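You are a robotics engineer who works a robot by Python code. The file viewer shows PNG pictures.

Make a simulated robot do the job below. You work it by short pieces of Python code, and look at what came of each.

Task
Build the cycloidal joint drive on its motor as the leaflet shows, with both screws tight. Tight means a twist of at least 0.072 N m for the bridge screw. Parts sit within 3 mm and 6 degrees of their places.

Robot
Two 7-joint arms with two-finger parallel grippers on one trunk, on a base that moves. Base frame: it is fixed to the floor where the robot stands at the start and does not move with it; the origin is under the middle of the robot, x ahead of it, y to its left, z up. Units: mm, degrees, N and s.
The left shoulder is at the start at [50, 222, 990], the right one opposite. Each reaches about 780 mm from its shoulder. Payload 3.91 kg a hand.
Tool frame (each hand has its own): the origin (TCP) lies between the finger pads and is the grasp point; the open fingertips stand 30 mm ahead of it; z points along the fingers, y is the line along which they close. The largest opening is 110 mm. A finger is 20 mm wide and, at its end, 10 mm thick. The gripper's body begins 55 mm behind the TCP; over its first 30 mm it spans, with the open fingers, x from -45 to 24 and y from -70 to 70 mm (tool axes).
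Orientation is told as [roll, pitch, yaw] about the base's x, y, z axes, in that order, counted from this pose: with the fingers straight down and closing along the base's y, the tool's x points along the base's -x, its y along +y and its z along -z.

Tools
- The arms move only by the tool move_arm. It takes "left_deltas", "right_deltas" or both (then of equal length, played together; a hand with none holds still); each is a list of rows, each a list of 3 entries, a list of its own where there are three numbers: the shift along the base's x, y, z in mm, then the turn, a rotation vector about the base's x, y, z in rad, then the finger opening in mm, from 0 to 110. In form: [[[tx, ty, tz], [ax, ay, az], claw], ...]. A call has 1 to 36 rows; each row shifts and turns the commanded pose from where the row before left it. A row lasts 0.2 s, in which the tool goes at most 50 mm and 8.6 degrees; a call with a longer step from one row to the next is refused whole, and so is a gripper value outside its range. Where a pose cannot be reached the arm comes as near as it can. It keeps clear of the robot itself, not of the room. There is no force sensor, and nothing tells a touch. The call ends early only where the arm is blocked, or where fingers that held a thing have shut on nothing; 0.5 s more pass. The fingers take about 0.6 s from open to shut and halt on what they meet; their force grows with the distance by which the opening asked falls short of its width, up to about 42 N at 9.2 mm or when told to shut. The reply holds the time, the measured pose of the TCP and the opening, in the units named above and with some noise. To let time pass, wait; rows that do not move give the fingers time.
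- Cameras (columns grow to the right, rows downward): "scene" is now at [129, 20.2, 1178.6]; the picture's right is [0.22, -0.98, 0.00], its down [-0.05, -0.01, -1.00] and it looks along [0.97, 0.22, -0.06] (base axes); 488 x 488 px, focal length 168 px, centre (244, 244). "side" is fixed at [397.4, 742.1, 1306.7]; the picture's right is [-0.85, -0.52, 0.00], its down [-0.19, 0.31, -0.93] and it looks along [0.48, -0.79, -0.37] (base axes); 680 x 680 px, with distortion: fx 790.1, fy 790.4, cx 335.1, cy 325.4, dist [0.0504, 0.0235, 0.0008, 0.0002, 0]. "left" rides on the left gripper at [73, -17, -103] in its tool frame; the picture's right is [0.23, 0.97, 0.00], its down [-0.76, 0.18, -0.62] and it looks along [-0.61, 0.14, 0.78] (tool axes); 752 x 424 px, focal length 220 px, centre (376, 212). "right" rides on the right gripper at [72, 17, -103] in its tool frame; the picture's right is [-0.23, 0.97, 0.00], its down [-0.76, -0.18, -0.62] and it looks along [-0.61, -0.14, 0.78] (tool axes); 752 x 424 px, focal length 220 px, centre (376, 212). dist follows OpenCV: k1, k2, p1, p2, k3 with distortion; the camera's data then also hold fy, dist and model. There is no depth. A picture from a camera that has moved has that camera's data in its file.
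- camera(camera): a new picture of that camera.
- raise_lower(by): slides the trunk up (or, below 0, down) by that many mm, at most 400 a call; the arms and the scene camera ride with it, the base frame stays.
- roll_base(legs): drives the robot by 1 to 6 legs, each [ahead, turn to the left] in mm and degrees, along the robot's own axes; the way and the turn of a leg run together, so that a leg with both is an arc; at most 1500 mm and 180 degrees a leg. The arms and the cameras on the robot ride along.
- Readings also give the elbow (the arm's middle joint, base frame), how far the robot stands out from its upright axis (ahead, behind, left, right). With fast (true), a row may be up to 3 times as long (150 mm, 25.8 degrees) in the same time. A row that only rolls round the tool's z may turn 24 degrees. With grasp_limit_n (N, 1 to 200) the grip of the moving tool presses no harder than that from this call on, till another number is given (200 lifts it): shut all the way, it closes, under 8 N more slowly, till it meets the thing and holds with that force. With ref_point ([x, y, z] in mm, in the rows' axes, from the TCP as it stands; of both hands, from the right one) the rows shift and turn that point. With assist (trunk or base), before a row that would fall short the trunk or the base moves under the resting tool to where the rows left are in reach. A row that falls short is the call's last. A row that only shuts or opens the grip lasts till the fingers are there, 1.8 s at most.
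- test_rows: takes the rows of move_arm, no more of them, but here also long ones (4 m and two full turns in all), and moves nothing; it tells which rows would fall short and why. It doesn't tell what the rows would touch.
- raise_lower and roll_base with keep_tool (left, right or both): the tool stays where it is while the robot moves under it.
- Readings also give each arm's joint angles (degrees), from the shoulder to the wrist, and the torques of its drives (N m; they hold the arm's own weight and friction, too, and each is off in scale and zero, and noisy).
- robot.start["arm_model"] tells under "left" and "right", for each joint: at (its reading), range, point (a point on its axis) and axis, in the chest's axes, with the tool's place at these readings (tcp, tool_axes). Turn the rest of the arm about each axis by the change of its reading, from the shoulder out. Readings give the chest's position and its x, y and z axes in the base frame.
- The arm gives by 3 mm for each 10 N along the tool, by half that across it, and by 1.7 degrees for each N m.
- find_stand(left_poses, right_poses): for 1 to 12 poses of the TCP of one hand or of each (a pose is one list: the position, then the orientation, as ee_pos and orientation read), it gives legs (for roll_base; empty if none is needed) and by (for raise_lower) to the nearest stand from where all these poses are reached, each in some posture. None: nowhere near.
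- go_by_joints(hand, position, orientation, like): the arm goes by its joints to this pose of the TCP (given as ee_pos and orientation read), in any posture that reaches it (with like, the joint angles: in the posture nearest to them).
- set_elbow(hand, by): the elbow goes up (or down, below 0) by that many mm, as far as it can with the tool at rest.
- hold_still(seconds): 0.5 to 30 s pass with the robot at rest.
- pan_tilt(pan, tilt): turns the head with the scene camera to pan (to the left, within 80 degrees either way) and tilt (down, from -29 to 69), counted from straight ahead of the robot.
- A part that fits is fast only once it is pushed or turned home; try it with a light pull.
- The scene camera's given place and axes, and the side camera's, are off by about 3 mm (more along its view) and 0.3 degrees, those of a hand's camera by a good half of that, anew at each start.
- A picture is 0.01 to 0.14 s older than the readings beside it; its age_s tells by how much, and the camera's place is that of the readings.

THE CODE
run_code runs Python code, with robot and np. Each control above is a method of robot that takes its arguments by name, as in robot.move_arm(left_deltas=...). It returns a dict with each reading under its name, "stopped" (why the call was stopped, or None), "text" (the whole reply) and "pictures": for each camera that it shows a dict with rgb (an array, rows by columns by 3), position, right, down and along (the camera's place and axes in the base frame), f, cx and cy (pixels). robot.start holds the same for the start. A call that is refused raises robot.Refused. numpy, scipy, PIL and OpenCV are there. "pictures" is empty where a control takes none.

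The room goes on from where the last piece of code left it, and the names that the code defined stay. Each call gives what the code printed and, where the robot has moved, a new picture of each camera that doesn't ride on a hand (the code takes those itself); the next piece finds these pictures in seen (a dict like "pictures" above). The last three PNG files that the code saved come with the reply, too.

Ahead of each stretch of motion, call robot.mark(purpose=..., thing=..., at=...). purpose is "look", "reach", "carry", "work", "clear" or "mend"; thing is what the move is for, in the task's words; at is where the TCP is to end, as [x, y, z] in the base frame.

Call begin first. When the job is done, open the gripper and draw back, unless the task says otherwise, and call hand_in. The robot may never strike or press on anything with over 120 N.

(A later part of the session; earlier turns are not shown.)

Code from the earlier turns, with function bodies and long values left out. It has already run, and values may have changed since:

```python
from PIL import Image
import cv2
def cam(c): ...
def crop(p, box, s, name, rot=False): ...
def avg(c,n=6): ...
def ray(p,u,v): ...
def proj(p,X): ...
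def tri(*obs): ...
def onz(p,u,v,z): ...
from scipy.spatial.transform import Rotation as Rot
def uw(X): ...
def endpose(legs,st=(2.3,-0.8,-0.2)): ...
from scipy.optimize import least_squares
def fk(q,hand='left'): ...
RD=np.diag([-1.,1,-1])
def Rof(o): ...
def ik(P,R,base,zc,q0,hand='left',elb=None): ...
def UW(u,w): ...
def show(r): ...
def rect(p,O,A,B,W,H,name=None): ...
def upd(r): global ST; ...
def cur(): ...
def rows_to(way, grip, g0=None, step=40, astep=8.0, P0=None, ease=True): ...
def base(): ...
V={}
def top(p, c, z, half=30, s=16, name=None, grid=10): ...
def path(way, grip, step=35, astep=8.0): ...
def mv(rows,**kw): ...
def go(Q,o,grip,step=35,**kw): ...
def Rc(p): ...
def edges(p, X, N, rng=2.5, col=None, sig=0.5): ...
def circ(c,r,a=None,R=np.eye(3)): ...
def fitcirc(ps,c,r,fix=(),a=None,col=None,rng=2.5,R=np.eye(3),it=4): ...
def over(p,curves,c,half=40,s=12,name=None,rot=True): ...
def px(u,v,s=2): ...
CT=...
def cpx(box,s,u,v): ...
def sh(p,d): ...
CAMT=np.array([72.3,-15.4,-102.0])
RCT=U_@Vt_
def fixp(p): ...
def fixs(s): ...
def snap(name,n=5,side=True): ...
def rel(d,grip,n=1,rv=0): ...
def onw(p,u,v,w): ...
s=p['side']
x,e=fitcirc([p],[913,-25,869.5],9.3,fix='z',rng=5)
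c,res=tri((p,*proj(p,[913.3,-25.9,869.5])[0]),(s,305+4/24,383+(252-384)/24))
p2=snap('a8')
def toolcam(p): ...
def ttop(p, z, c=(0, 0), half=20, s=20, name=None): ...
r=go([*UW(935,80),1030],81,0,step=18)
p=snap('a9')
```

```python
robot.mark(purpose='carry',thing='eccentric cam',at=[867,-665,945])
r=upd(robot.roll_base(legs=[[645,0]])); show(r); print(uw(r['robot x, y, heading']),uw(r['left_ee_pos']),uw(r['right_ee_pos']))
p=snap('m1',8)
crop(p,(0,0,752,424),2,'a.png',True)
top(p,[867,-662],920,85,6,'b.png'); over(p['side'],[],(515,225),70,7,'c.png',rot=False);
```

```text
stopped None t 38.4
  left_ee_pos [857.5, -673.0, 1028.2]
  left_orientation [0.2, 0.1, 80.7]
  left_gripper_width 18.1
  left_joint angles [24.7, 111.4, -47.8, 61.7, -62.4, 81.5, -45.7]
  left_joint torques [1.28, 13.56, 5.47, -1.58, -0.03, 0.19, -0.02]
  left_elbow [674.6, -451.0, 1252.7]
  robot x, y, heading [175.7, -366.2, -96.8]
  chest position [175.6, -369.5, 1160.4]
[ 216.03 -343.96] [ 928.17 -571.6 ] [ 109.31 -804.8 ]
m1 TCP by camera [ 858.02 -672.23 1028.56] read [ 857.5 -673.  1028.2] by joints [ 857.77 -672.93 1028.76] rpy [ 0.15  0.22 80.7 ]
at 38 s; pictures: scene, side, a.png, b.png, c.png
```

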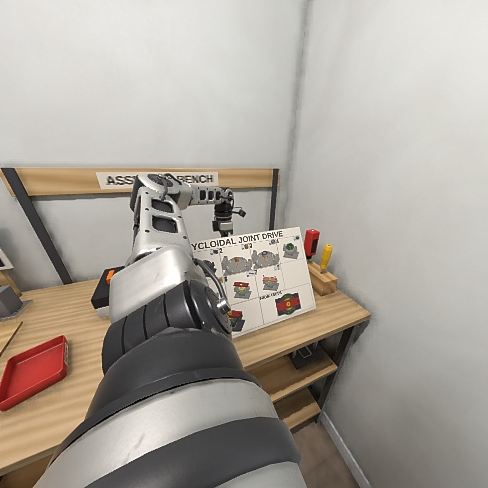

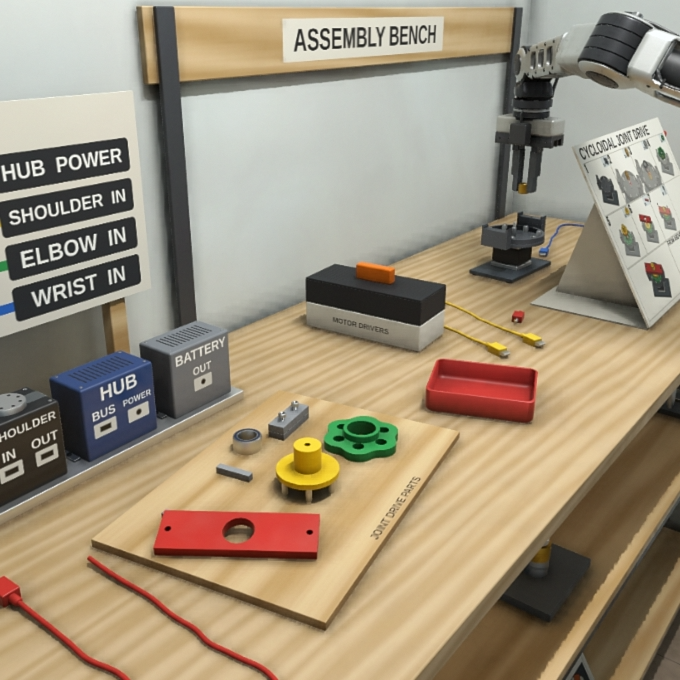

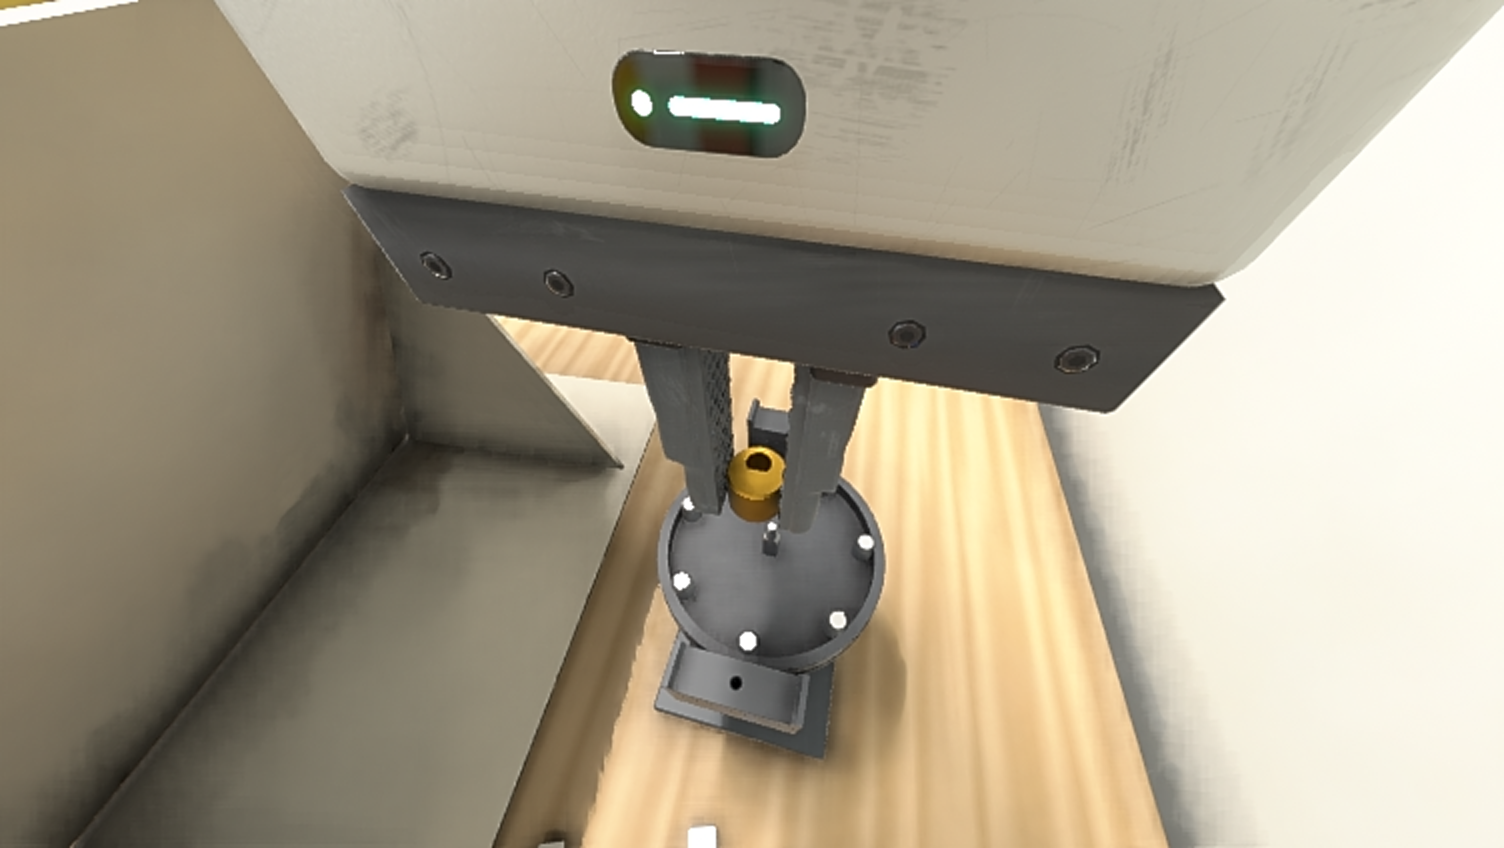

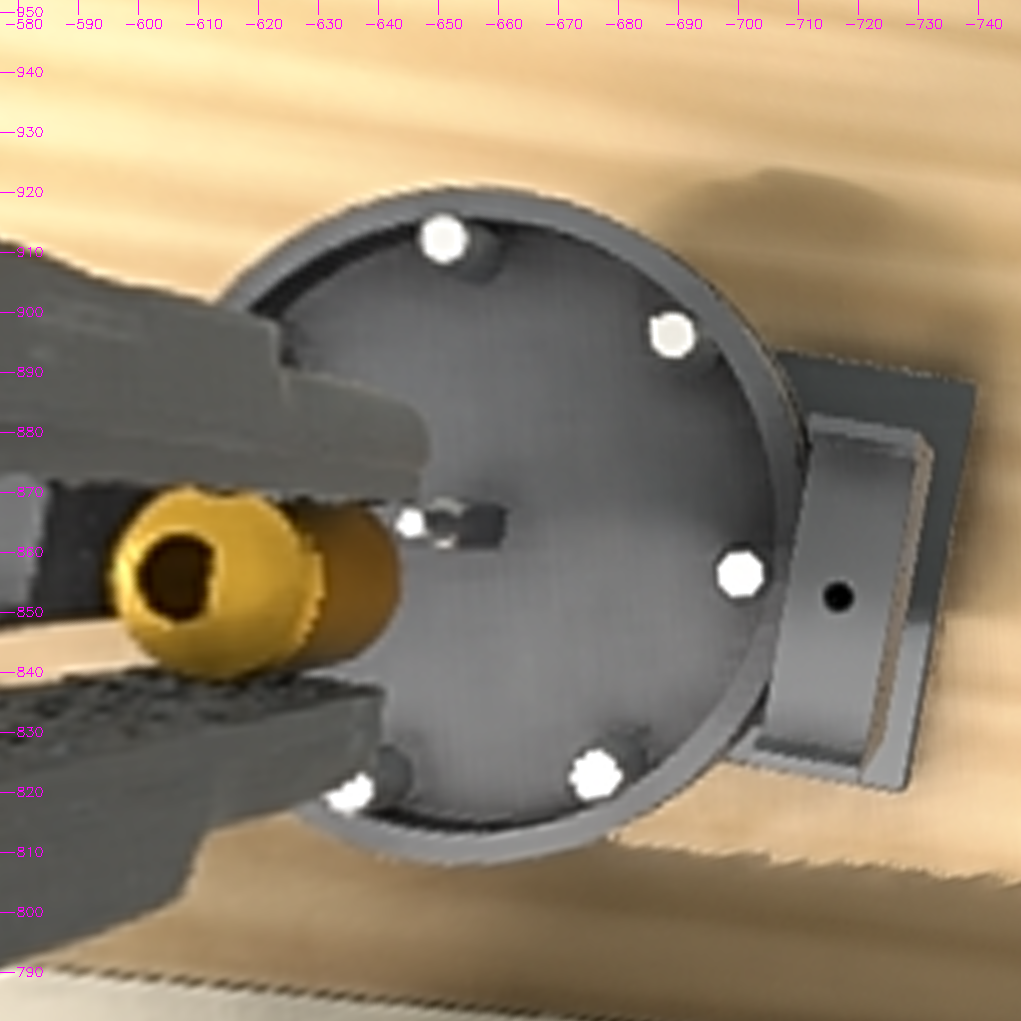

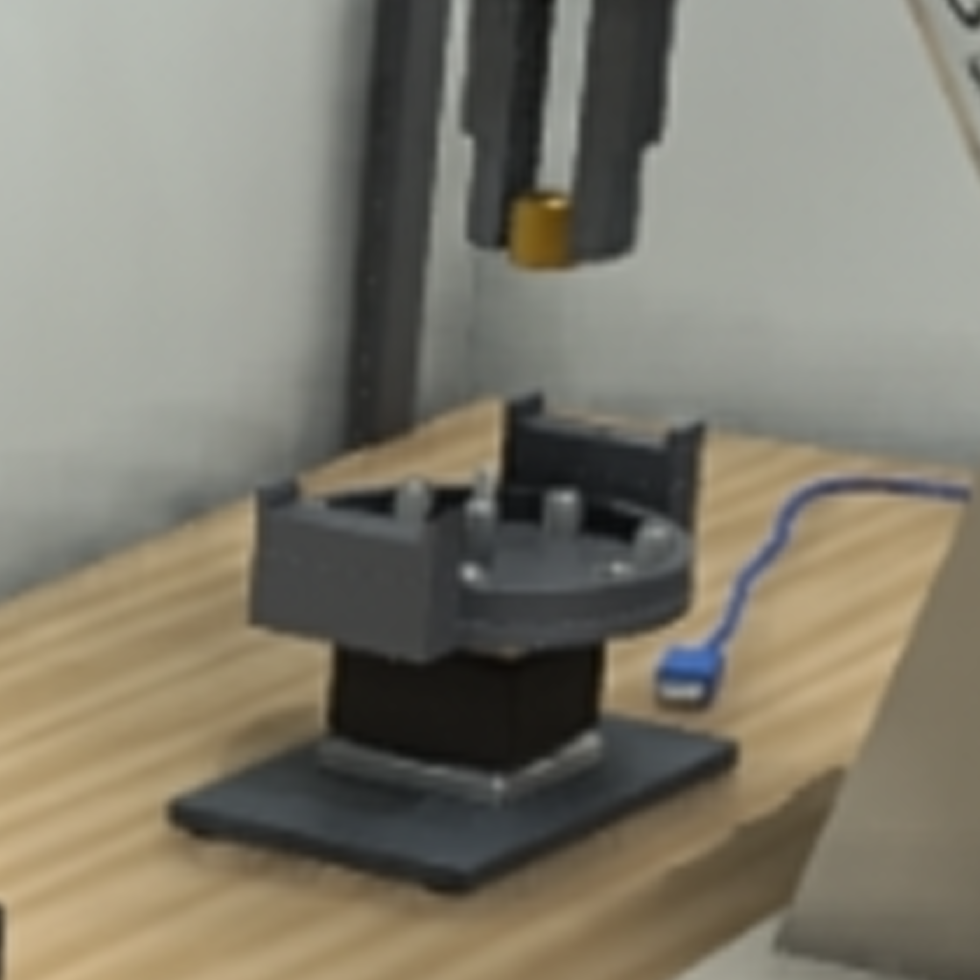

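```python
def blob(p,uv,rad,sign=1,ch=None,frac=0.5):
    u,v=uv; im=p['rgb'].astype(np.float32); im=im.mean(2) if ch is None else im@np.array(ch,np.float32)
    for it in range(2):
        g=np.arange(-rad,rad+.01,0.125); U,W=np.meshgrid(u+g,v+g)
        a=sign*cv2.remap(im,U.astype(np.float32),W.astype(np.float32),cv2.INTER_LINEAR); rr=np.hypot(U-u,W-v)
        bg=np.median(a[(rr>rad-1)&(rr<=rad)]); m=(a>bg+frac*(a[rr<rad].max()-bg))&(rr<rad)
        u,v=U[m].mean(),W[m].mean()
    return np.array([u,v])
p=V['m1']; s=p['side']
def frm(c,z,half,sc,u,v): return np.array([c[0]+half-v/sc,c[1]+half-u/sc,z])
pins=np.array([onz(p,*blob(p,proj(p,frm([867,-662],920,85,6,u,v))[0],7),920) for u,v in [(740,573),(672,334),(443,238),(596,774)]])
ks=np.array([0,1,2,-1])
def fitpins(pins,ks):
    f=lambda x:(pins[:,:2]-x[:2]-x[2]*np.c_[np.cos(np.radians(x[3]+ks*360/7)),np.sin(np.radians(x[3]+ks*360/7))]).ravel()
    o=least_squares(f,[865,-653,47,-100]); return o.x,o.fun
print(fitpins(pins,ks))
print('rim outer',fitcirc([p],[865,-654,920],56.5,fix='z',a=np.r_[-60:40:3,160:230:3]))
print('hole',onz(p,*blob(p,proj(p,frm([867,-662],920,85,6,838,596))[0],6,-1),920))
Pm=(p['Pc']+p['P']+p['Pq'])/3
camc=lambda P,R,z,r,x=-0.3:circ(P+R@[x,0,z],r)[0]
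over(s,[camc(Pm,p['Rt'],15,9),camc(Pm,p['Rt'],33,9.5)],(523,188),20,20,'a.png',rot=False)
top(p,[865,-653],920,15,30,'b.png')
C3=avg('scene',10); crop(C3,(190,215,350,335),8,'c.png')
```

```text
(array([ 864.64, -653.35,   47.66,  -99.96]), array([-0.1 , -0.04,  0.  ,  0.06,  0.03,  0.  ,  0.07, -0.02]))
rim outer (array([ 864.48, -655.53,  920.  ,   56.55]), np.float64(0.2767840327270655))
hole [ 852.59 -716.7   920.  ]
at 38 s; pictures: a.png, b.png, c.png
```

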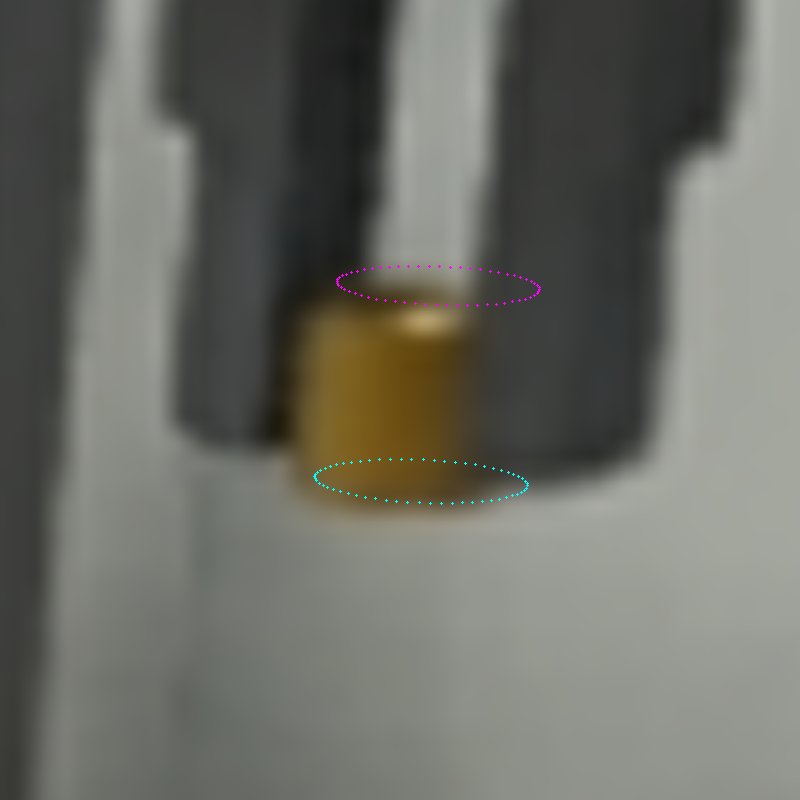

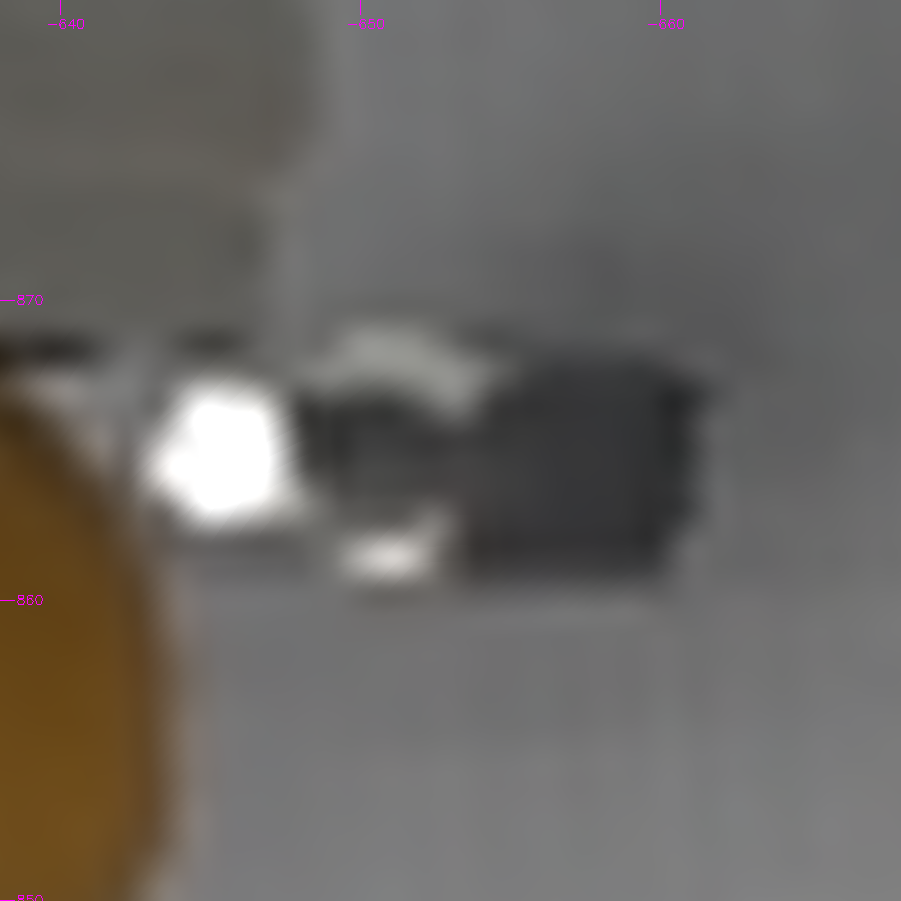

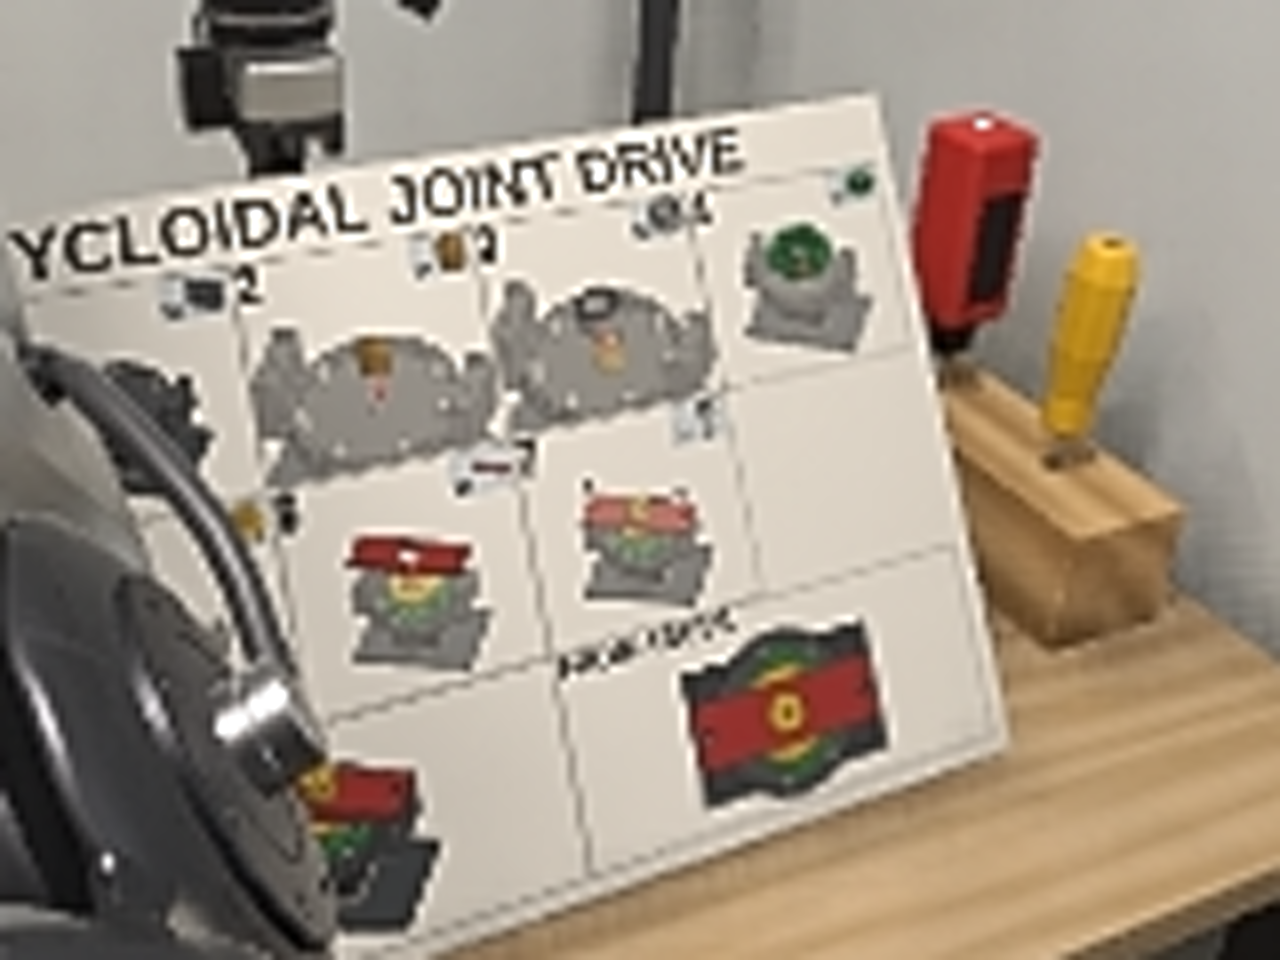

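```python
def sm(s): q=dict(s); q['cx']=335.1+1.7-1.4; q['cy']=325.4-2.1+0.9; return q
sM=sm(s)
def sp(u,v): return 490+u/20-.5,205+v/20-.5
for nm,H,S in [('pilot top',[864.9,-645.3,920],(499,340)),('shoulder',[864.9,-651.3,920],(487,450)),('pin0 top',pins[0],(720,418)),('pin1 top',pins[1],(297,392)),('post hole',[852.6,-716.7,920],(832,238))]:
    print(nm,tri((p,*proj(p,H)[0]),(sM,*sp(*S))))
```

```text
pilot top (array([ 863.89, -657.21,  944.51]), [array([ 0.7, -0.2]), array([-0.3, -0.1])])
shoulder (array([ 864.15, -657.71,  933.9 ]), [array([ 0.6, -0.1]), array([-0.3, -0.1])])
pin0 top (array([ 856.27, -702.13,  928.1 ]), [array([ 0.3, -0.1]), array([-0.1, -0. ])])
pin1 top (array([ 894.38, -691.34,  928.14]), [array([ 0.6, -0.1]), array([-0.2, -0.1])])
post hole (array([ 853.03, -719.9 ,  942.19]), [array([ 0.7, -0.2]), array([-0.3, -0. ])])
at 38 s; pictures: none, as the robot has not moved
```

```python
def fitD(p,z):
    t=toolcam(p)
    x,e=fitcirc([t],[-4.4,0,z],4.15,fix='z',a=np.arange(55,306,8),col=[1,1,0],rng=1.8)
    X=np.c_[np.full(11,x[0]+3.1),x[1]+np.linspace(-2,2,11),np.full(11,z)]
    e_,n,w=edges(t,X,np.tile([1.,0,0],(11,1)),1.8,[1,1,0]); Y=np.array([onz(t,*q,z) for q in e_]); k=np.polyfit(Y[:,1]-x[1],Y[:,0]-x[0],1)
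    return x,e,'flat dist',k[1],'bulge dir (tool)',-np.degrees(np.arctan(k[0]))
for k in ['a7','a8','a9','m1']:
    print(k,fitD(V[k],16),fitcirc([toolcam(V[k])],[-1,0,16.5],9.4,fix='z',a=np.arange(115,246,6),rng=1.8))
def best(p): return (p['Pc']+p['P']+p['Pq'])/3
def yawof(p): return Rot.from_matrix(p['Rt']@RD).as_euler('xyz',degrees=True)
d=np.array([863.5,-662,984])-V['m1']['Pc']
rv=np.degrees(Rot.from_matrix(Rof([0,0,80])@V['m1']['Rt'].T).as_rotvec())
r=mv(rel(d,0,4,rv))
p=snap('m2',8)
MC=np.array([864.3,-657.3]); MPH=-100.0; ZP=928.1; RP=45.83
def pinpos(k,c=None,z=None): 
    c=MC if c is None else c; a=np.radians(MPH+np.asarray(k)*360/7); return np.c_[c[0]+RP*np.cos(a),c[1]+RP*np.sin(a),0*a+(ZP if z is None else z)]
def housing(p,ks,rad=8):
    ks=np.array(ks); uv=[blob(p,q,rad) for q in proj(p,pinpos(ks))]
    x,res=fitpins(np.array([onz(p,*q,ZP) for q in uv]),ks)
    z=p['position'][2]-(p['position'][2]-ZP)*RP/x[2]
    x2,_=fitpins(np.array([onz(p,*q,z) for q in uv]),ks)
    print('at ZP',x,'res',res,'\n by size: z',z,x2); return x,x2,z
housing(p,[0,1,2,-1]);
top(p,[864,-662],ZP,75,7,'b.png'); over(p['side'],[],(514,220),25,18,'c.png',rot=False);
```

```text
a7 (array([-4.5 ,  0.23, 16.  ,  4.13]), np.float64(0.06679058759750599), 'flat dist', np.float64(2.8771555323286466), 'bulge dir (tool)', np.float64(-1.7126479094995692)) (array([-0.69, -0.01, 16.5 , 10.16]), np.float64(0.25012762069640465))
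a8 (array([-4.5 ,  0.27, 16.  ,  4.14]), np.float64(0.10507447951389667), 'flat dist', np.float64(2.8972932498708146), 'bulge dir (tool)', np.float64(-2.489399966830639)) (array([-0.54, -0.15, 16.5 , 10.28]), np.float64(0.24788290325958628))
a9 (array([-4.45,  0.23, 16.  ,  4.17]), np.float64(0.1166380207001137), 'flat dist', np.float64(2.985505842104811), 'bulge dir (tool)', np.float64(0.6006712442661386)) (array([-1.29,  0.15, 16.5 ,  9.4 ]), np.float64(0.11729459587197383))
m1 (array([-4.44,  0.22, 16.  ,  4.06]), np.float64(0.10378991552352827), 'flat dist', np.float64(2.830352667501389), 'bulge dir (tool)', np.float64(-0.1649985062365989)) (array([-1.67,  0.14, 16.5 ,  9.33]), np.float64(0.17900633290993978))
stop: None t 39.6 P [864.8, -661.5, 984.5] o [0.3, 0.1, 80.3] g 18.1 
   q [27.3, 109.7, -57.0, 62.8, -60.3, 74.7, -47.9] tq [1.74, 13.95, 5.04, -1.59, 0.09, 0.05, -0.07] elb [679.7, -453.9, 1242.0] chest [175.7, -369.6, 1160.4]
m2 TCP by camera [ 864.45 -661.56  983.65] read [ 864.8 -661.5  984.5] by joints [ 862.98 -662.18  983.55] rpy [ 0.22  0.16 80.29]
at ZP [ 865.3  -656.97   45.8   -99.93] res [-0.07 -0.02 -0.    0.02  0.02  0.02  0.05 -0.02] 
 by size: z 928.0111448272773 [ 865.3  -656.93   45.83  -99.93]
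at 40 s; pictures: scene, side, b.png, c.png
```

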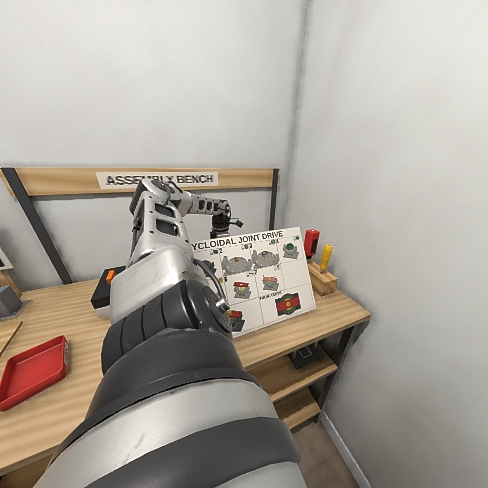

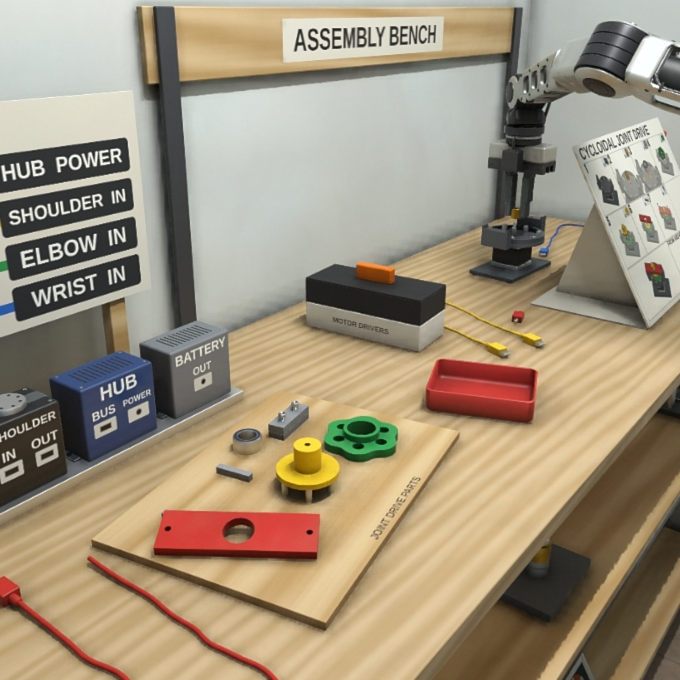

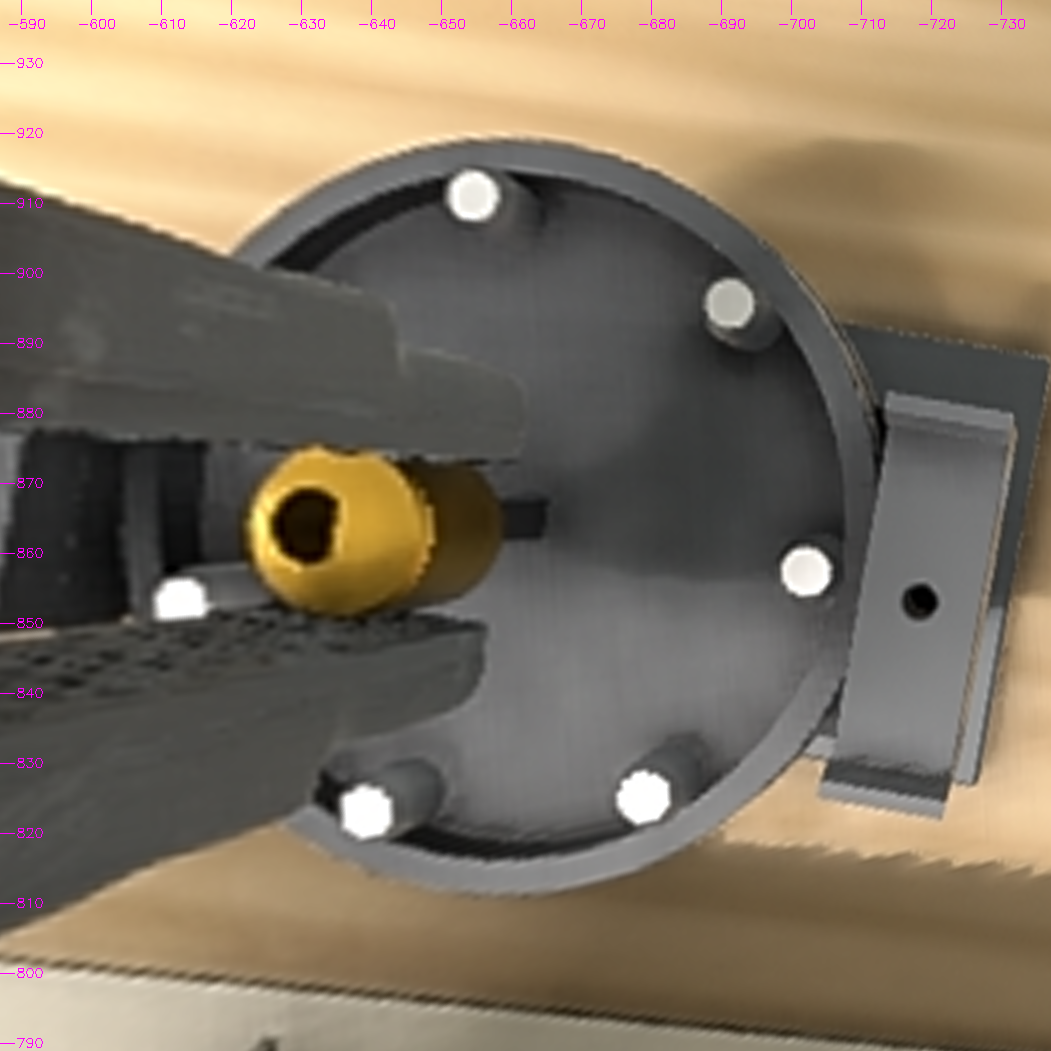

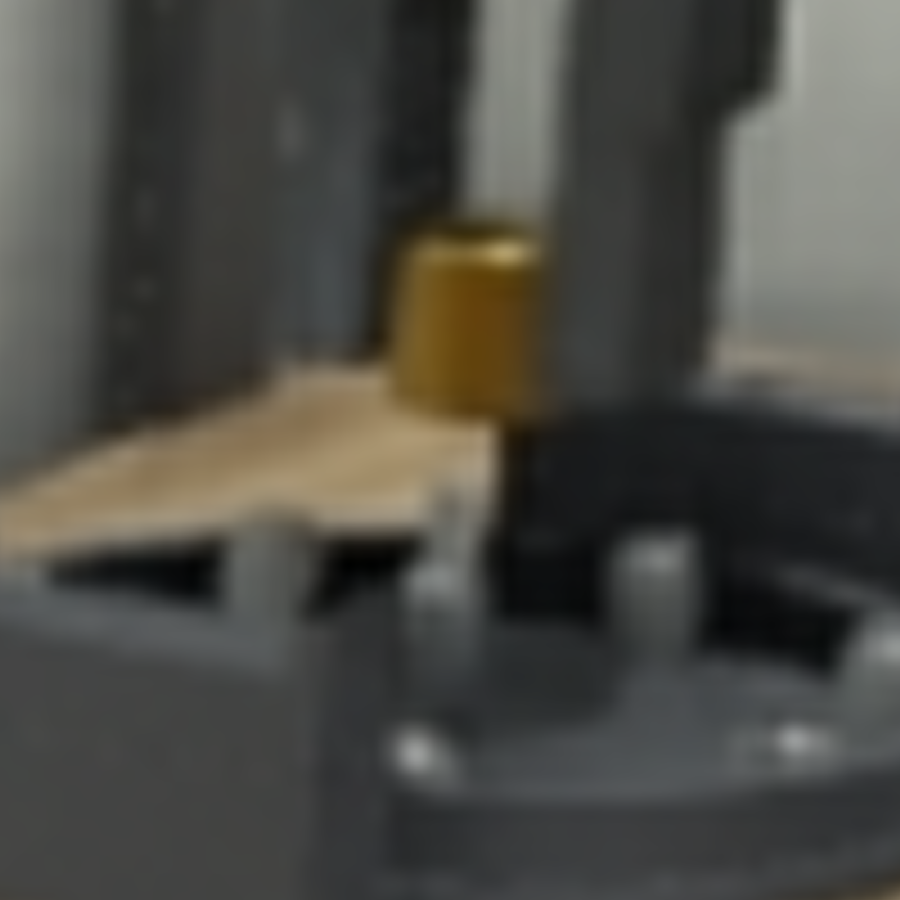

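```python
HOLE=np.array([-4.45,0.23,33])
r=mv(rel([0.4,-0.2,-4],0,1)+rel([0,0,-9.5],0,4))
p=snap('m3',6)
x,x2,z=housing(p,[0,1,2,-1,-2],9); h=p['Pc']+p['Rt']@HOLE; print('hole',h,'err',x2[:2]-h[:2],'bottom z',h[2]+ZP-z); print(fitD(p,16))
ttop(p,16,name='a.png'); over(p['side'],[],(514,220),25,18,'c.png',rot=False);
```

```text
stop: None t 40.8 P [865.1, -663.2, 970.4] o [0.2, 0.1, 80.3] g 18.1 
   q [27.1, 108.5, -58.2, 62.5, -60.3, 73.1, -48.0] tq [1.04, 13.28, 5.03, -1.62, 0.04, 0.07, -0.03] elb [676.8, -455.2, 1235.1] chest [175.6, -369.6, 1160.4]
m3 TCP by camera [ 864.11 -661.9   971.5 ] read [ 865.1 -663.2  970.4] by joints [ 863.56 -662.81  969.89] rpy [ 0.25  0.14 80.37]
at ZP [ 864.15 -655.97   46.21  -99.77] res [-0.02  0.03  0.05 -0.05 -0.02 -0.02  0.07  0.07 -0.08 -0.03] 
 by size: z 929.3042208373531 [ 864.18 -656.63   45.83  -99.77]
hole [ 864.47 -657.53  938.49] err [-0.29  0.9 ] bottom z 937.2880683067287
(array([-4.45,  0.19, 16.  ,  4.03]), np.float64(0.11435596473511857), 'flat dist', np.float64(2.783316102996276), 'bulge dir (tool)', np.float64(0.6047331336460188))
at 41 s; pictures: scene, side, a.png, c.png
```

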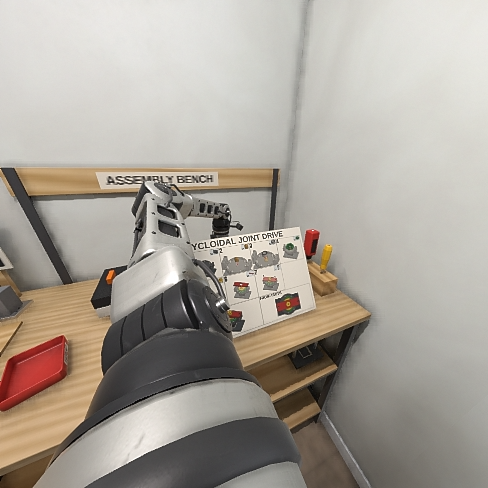

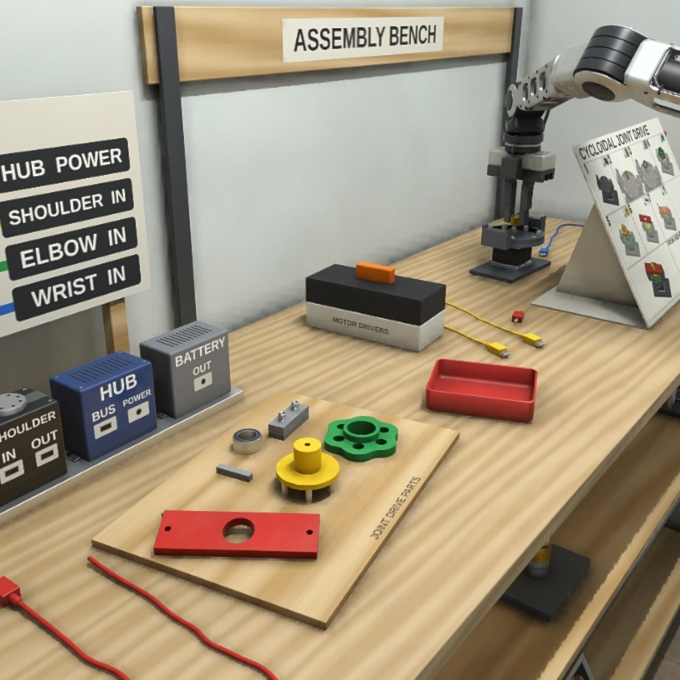

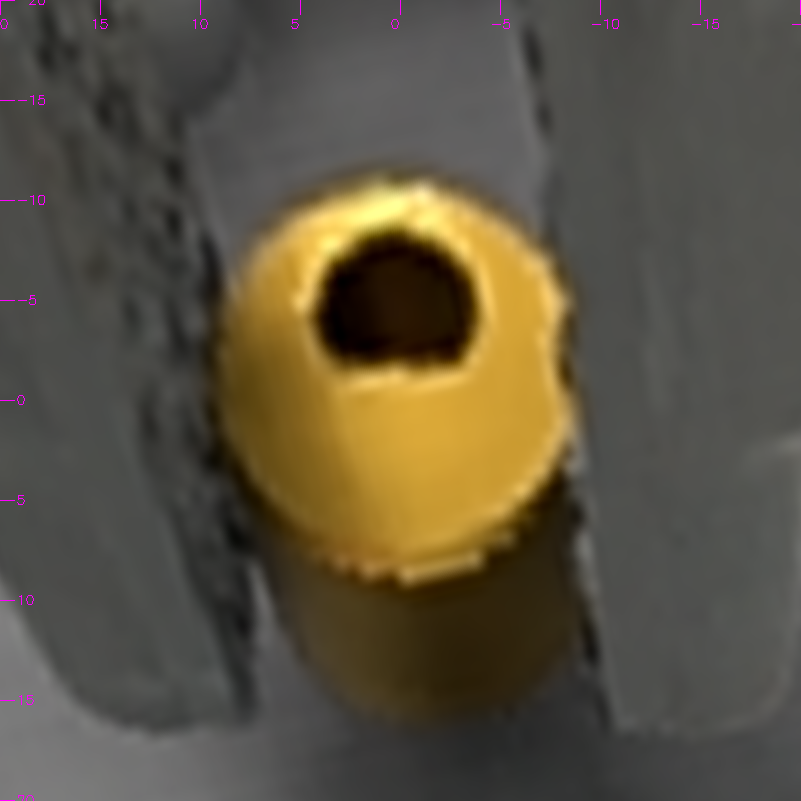

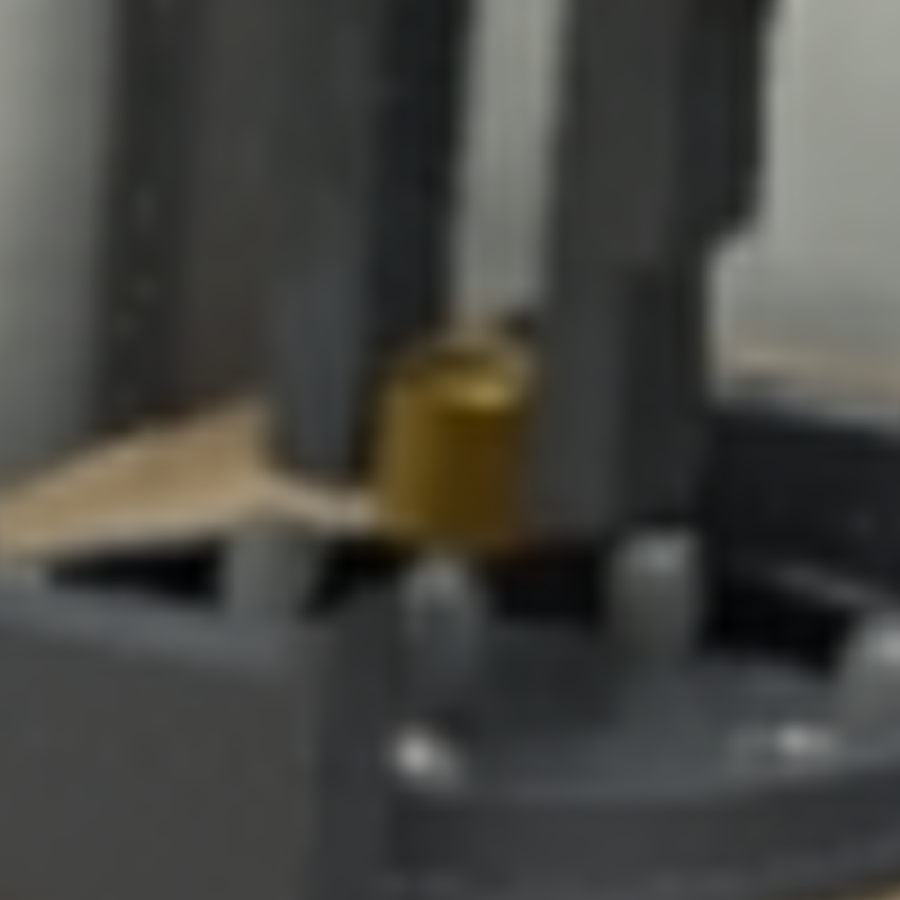

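```python
robot.mark(purpose='work',thing='eccentric cam',at=[864,-662,947])
r=mv(rel([-0.2,0.7,-1.5],0,1)+rel([0,0.2,-11.5],0,5))
p=snap('m4',6)
x,x2,z=housing(p,[0,1,2,-1,-2],9); h=p['Pc']+p['Rt']@HOLE; print('hole',h,'err',x2[:2]-h[:2],'bottom z',h[2]+ZP-z); print(fitD(p,16))
ttop(p,16,name='a.png'); over(p['side'],[],(514,225),25,18,'c.png',rot=False);
```

```text
stop: None t 42.3 P [864.5, -660.0, 958.8] o [0.2, 0.1, 80.3] g 18.1 
   q [27.2, 107.8, -60.0, 62.7, -59.8, 71.3, -48.1] tq [1.16, 13.26, 5.03, -1.82, 0.04, 0.06, -0.04] elb [681.1, -456.7, 1232.1] chest [175.6, -369.6, 1160.4]
m4 TCP by camera [ 864.57 -661.4   957.87] read [ 864.5 -660.   958.8] by joints [ 863.29 -661.45  957.35] rpy [ 0.19  0.07 80.25]
at ZP [ 865.07 -657.05   45.84  -99.9 ] res [-0.03  0.   -0.   -0.    0.02 -0.01  0.06  0.02 -0.05 -0.01] 
 by size: z 928.1255671559558 [ 865.07 -657.07   45.83  -99.9 ]
hole [ 864.98 -657.    924.87] err [ 0.09 -0.07] bottom z 924.8444069746478
(array([-4.62,  0.24, 16.  ,  4.02]), np.float64(0.14662142860597288), 'flat dist', np.float64(2.9716462883295103), 'bulge dir (tool)', np.float64(-1.729722260659458))
at 42 s; pictures: scene, side, a.png, c.png
```

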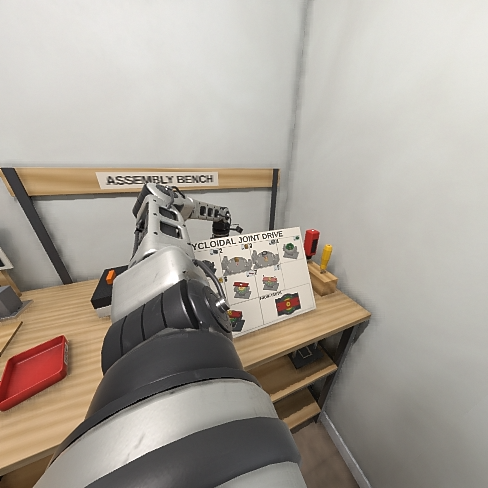

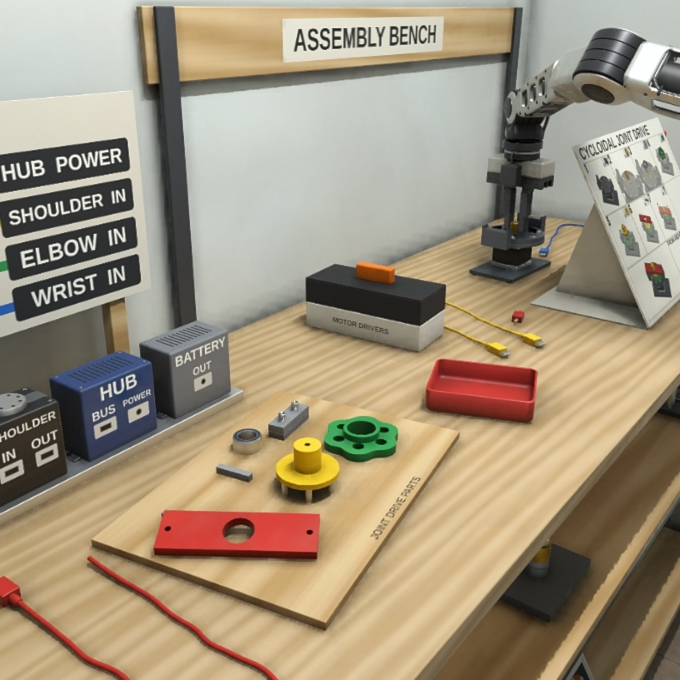

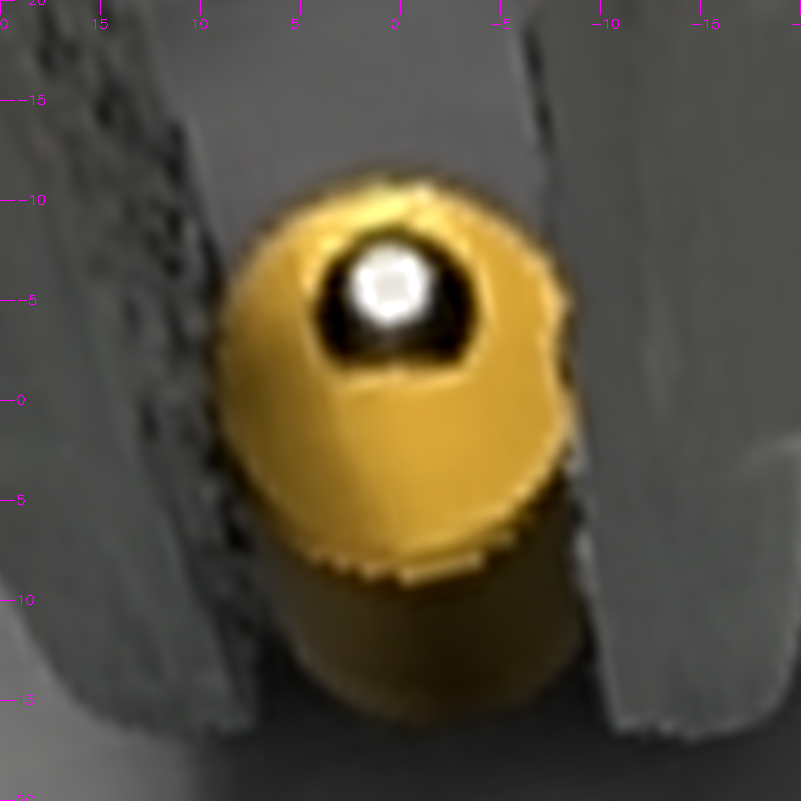

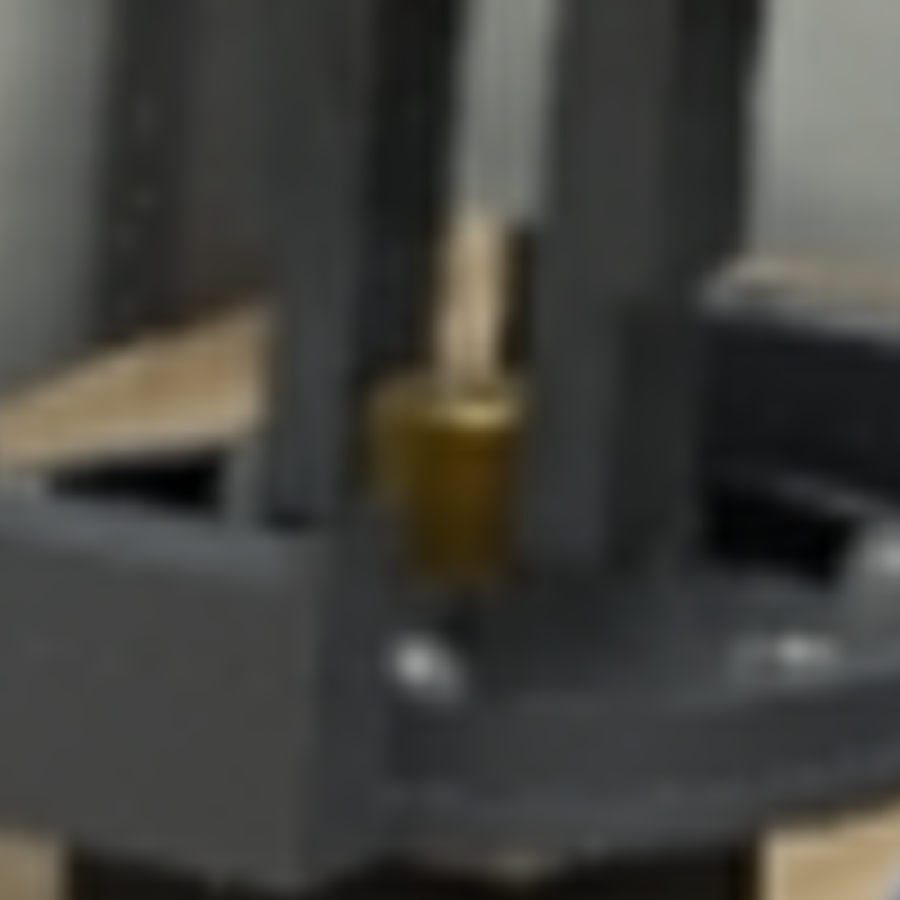

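```python
r=mv(rel([0,0,-8],0,3)+rel([0,0,-5.5],0,3))
p=snap('m5',6)
x,x2,z=housing(p,[0,1,2,-1,-2],10); h=p['Pc']+p['Rt']@HOLE; print('hole',h,'err',x2[:2]-h[:2],'bottom z',h[2]+ZP-z,'commanded',924.84-13.5)
Image.fromarray(np.hstack([ttop(V['m4'],16,s=18),ttop(p,16,s=18)])).save('a.png'); over(p['side'],[],(514,225),25,18,'c.png',rot=False);
```

```text
stop: None t 43.8 P [862.9, -661.7, 948.9] o [0.0, 0.2, 80.3] g 18.1 
   q [27.1, 107.0, -61.0, 62.5, -59.6, 69.9, -48.1] tq [0.28, 9.19, 2.9, -1.24, 0.04, -0.23, -0.07] elb [679.4, -458.2, 1227.0] chest [175.8, -368.4, 1161.0]
m5 TCP by camera [ 864.22 -661.37  949.21] read [ 862.9 -661.7  948.9] by joints [ 864.24 -660.77  949.06] rpy [-0.2   0.26 80.39]
at ZP [ 864.85 -657.21   45.76  -99.74] res [-0.1   0.03  0.06  0.    0.02  0.02 -0.    0.01  0.02 -0.07] 
 by size: z 927.8996066821512 [ 864.84 -657.09   45.83  -99.74]
hole [ 864.82 -657.11  916.19] err [0.02 0.03] bottom z 916.3927800182037 commanded 911.34
at 44 s; pictures: scene, side, a.png, c.png
```

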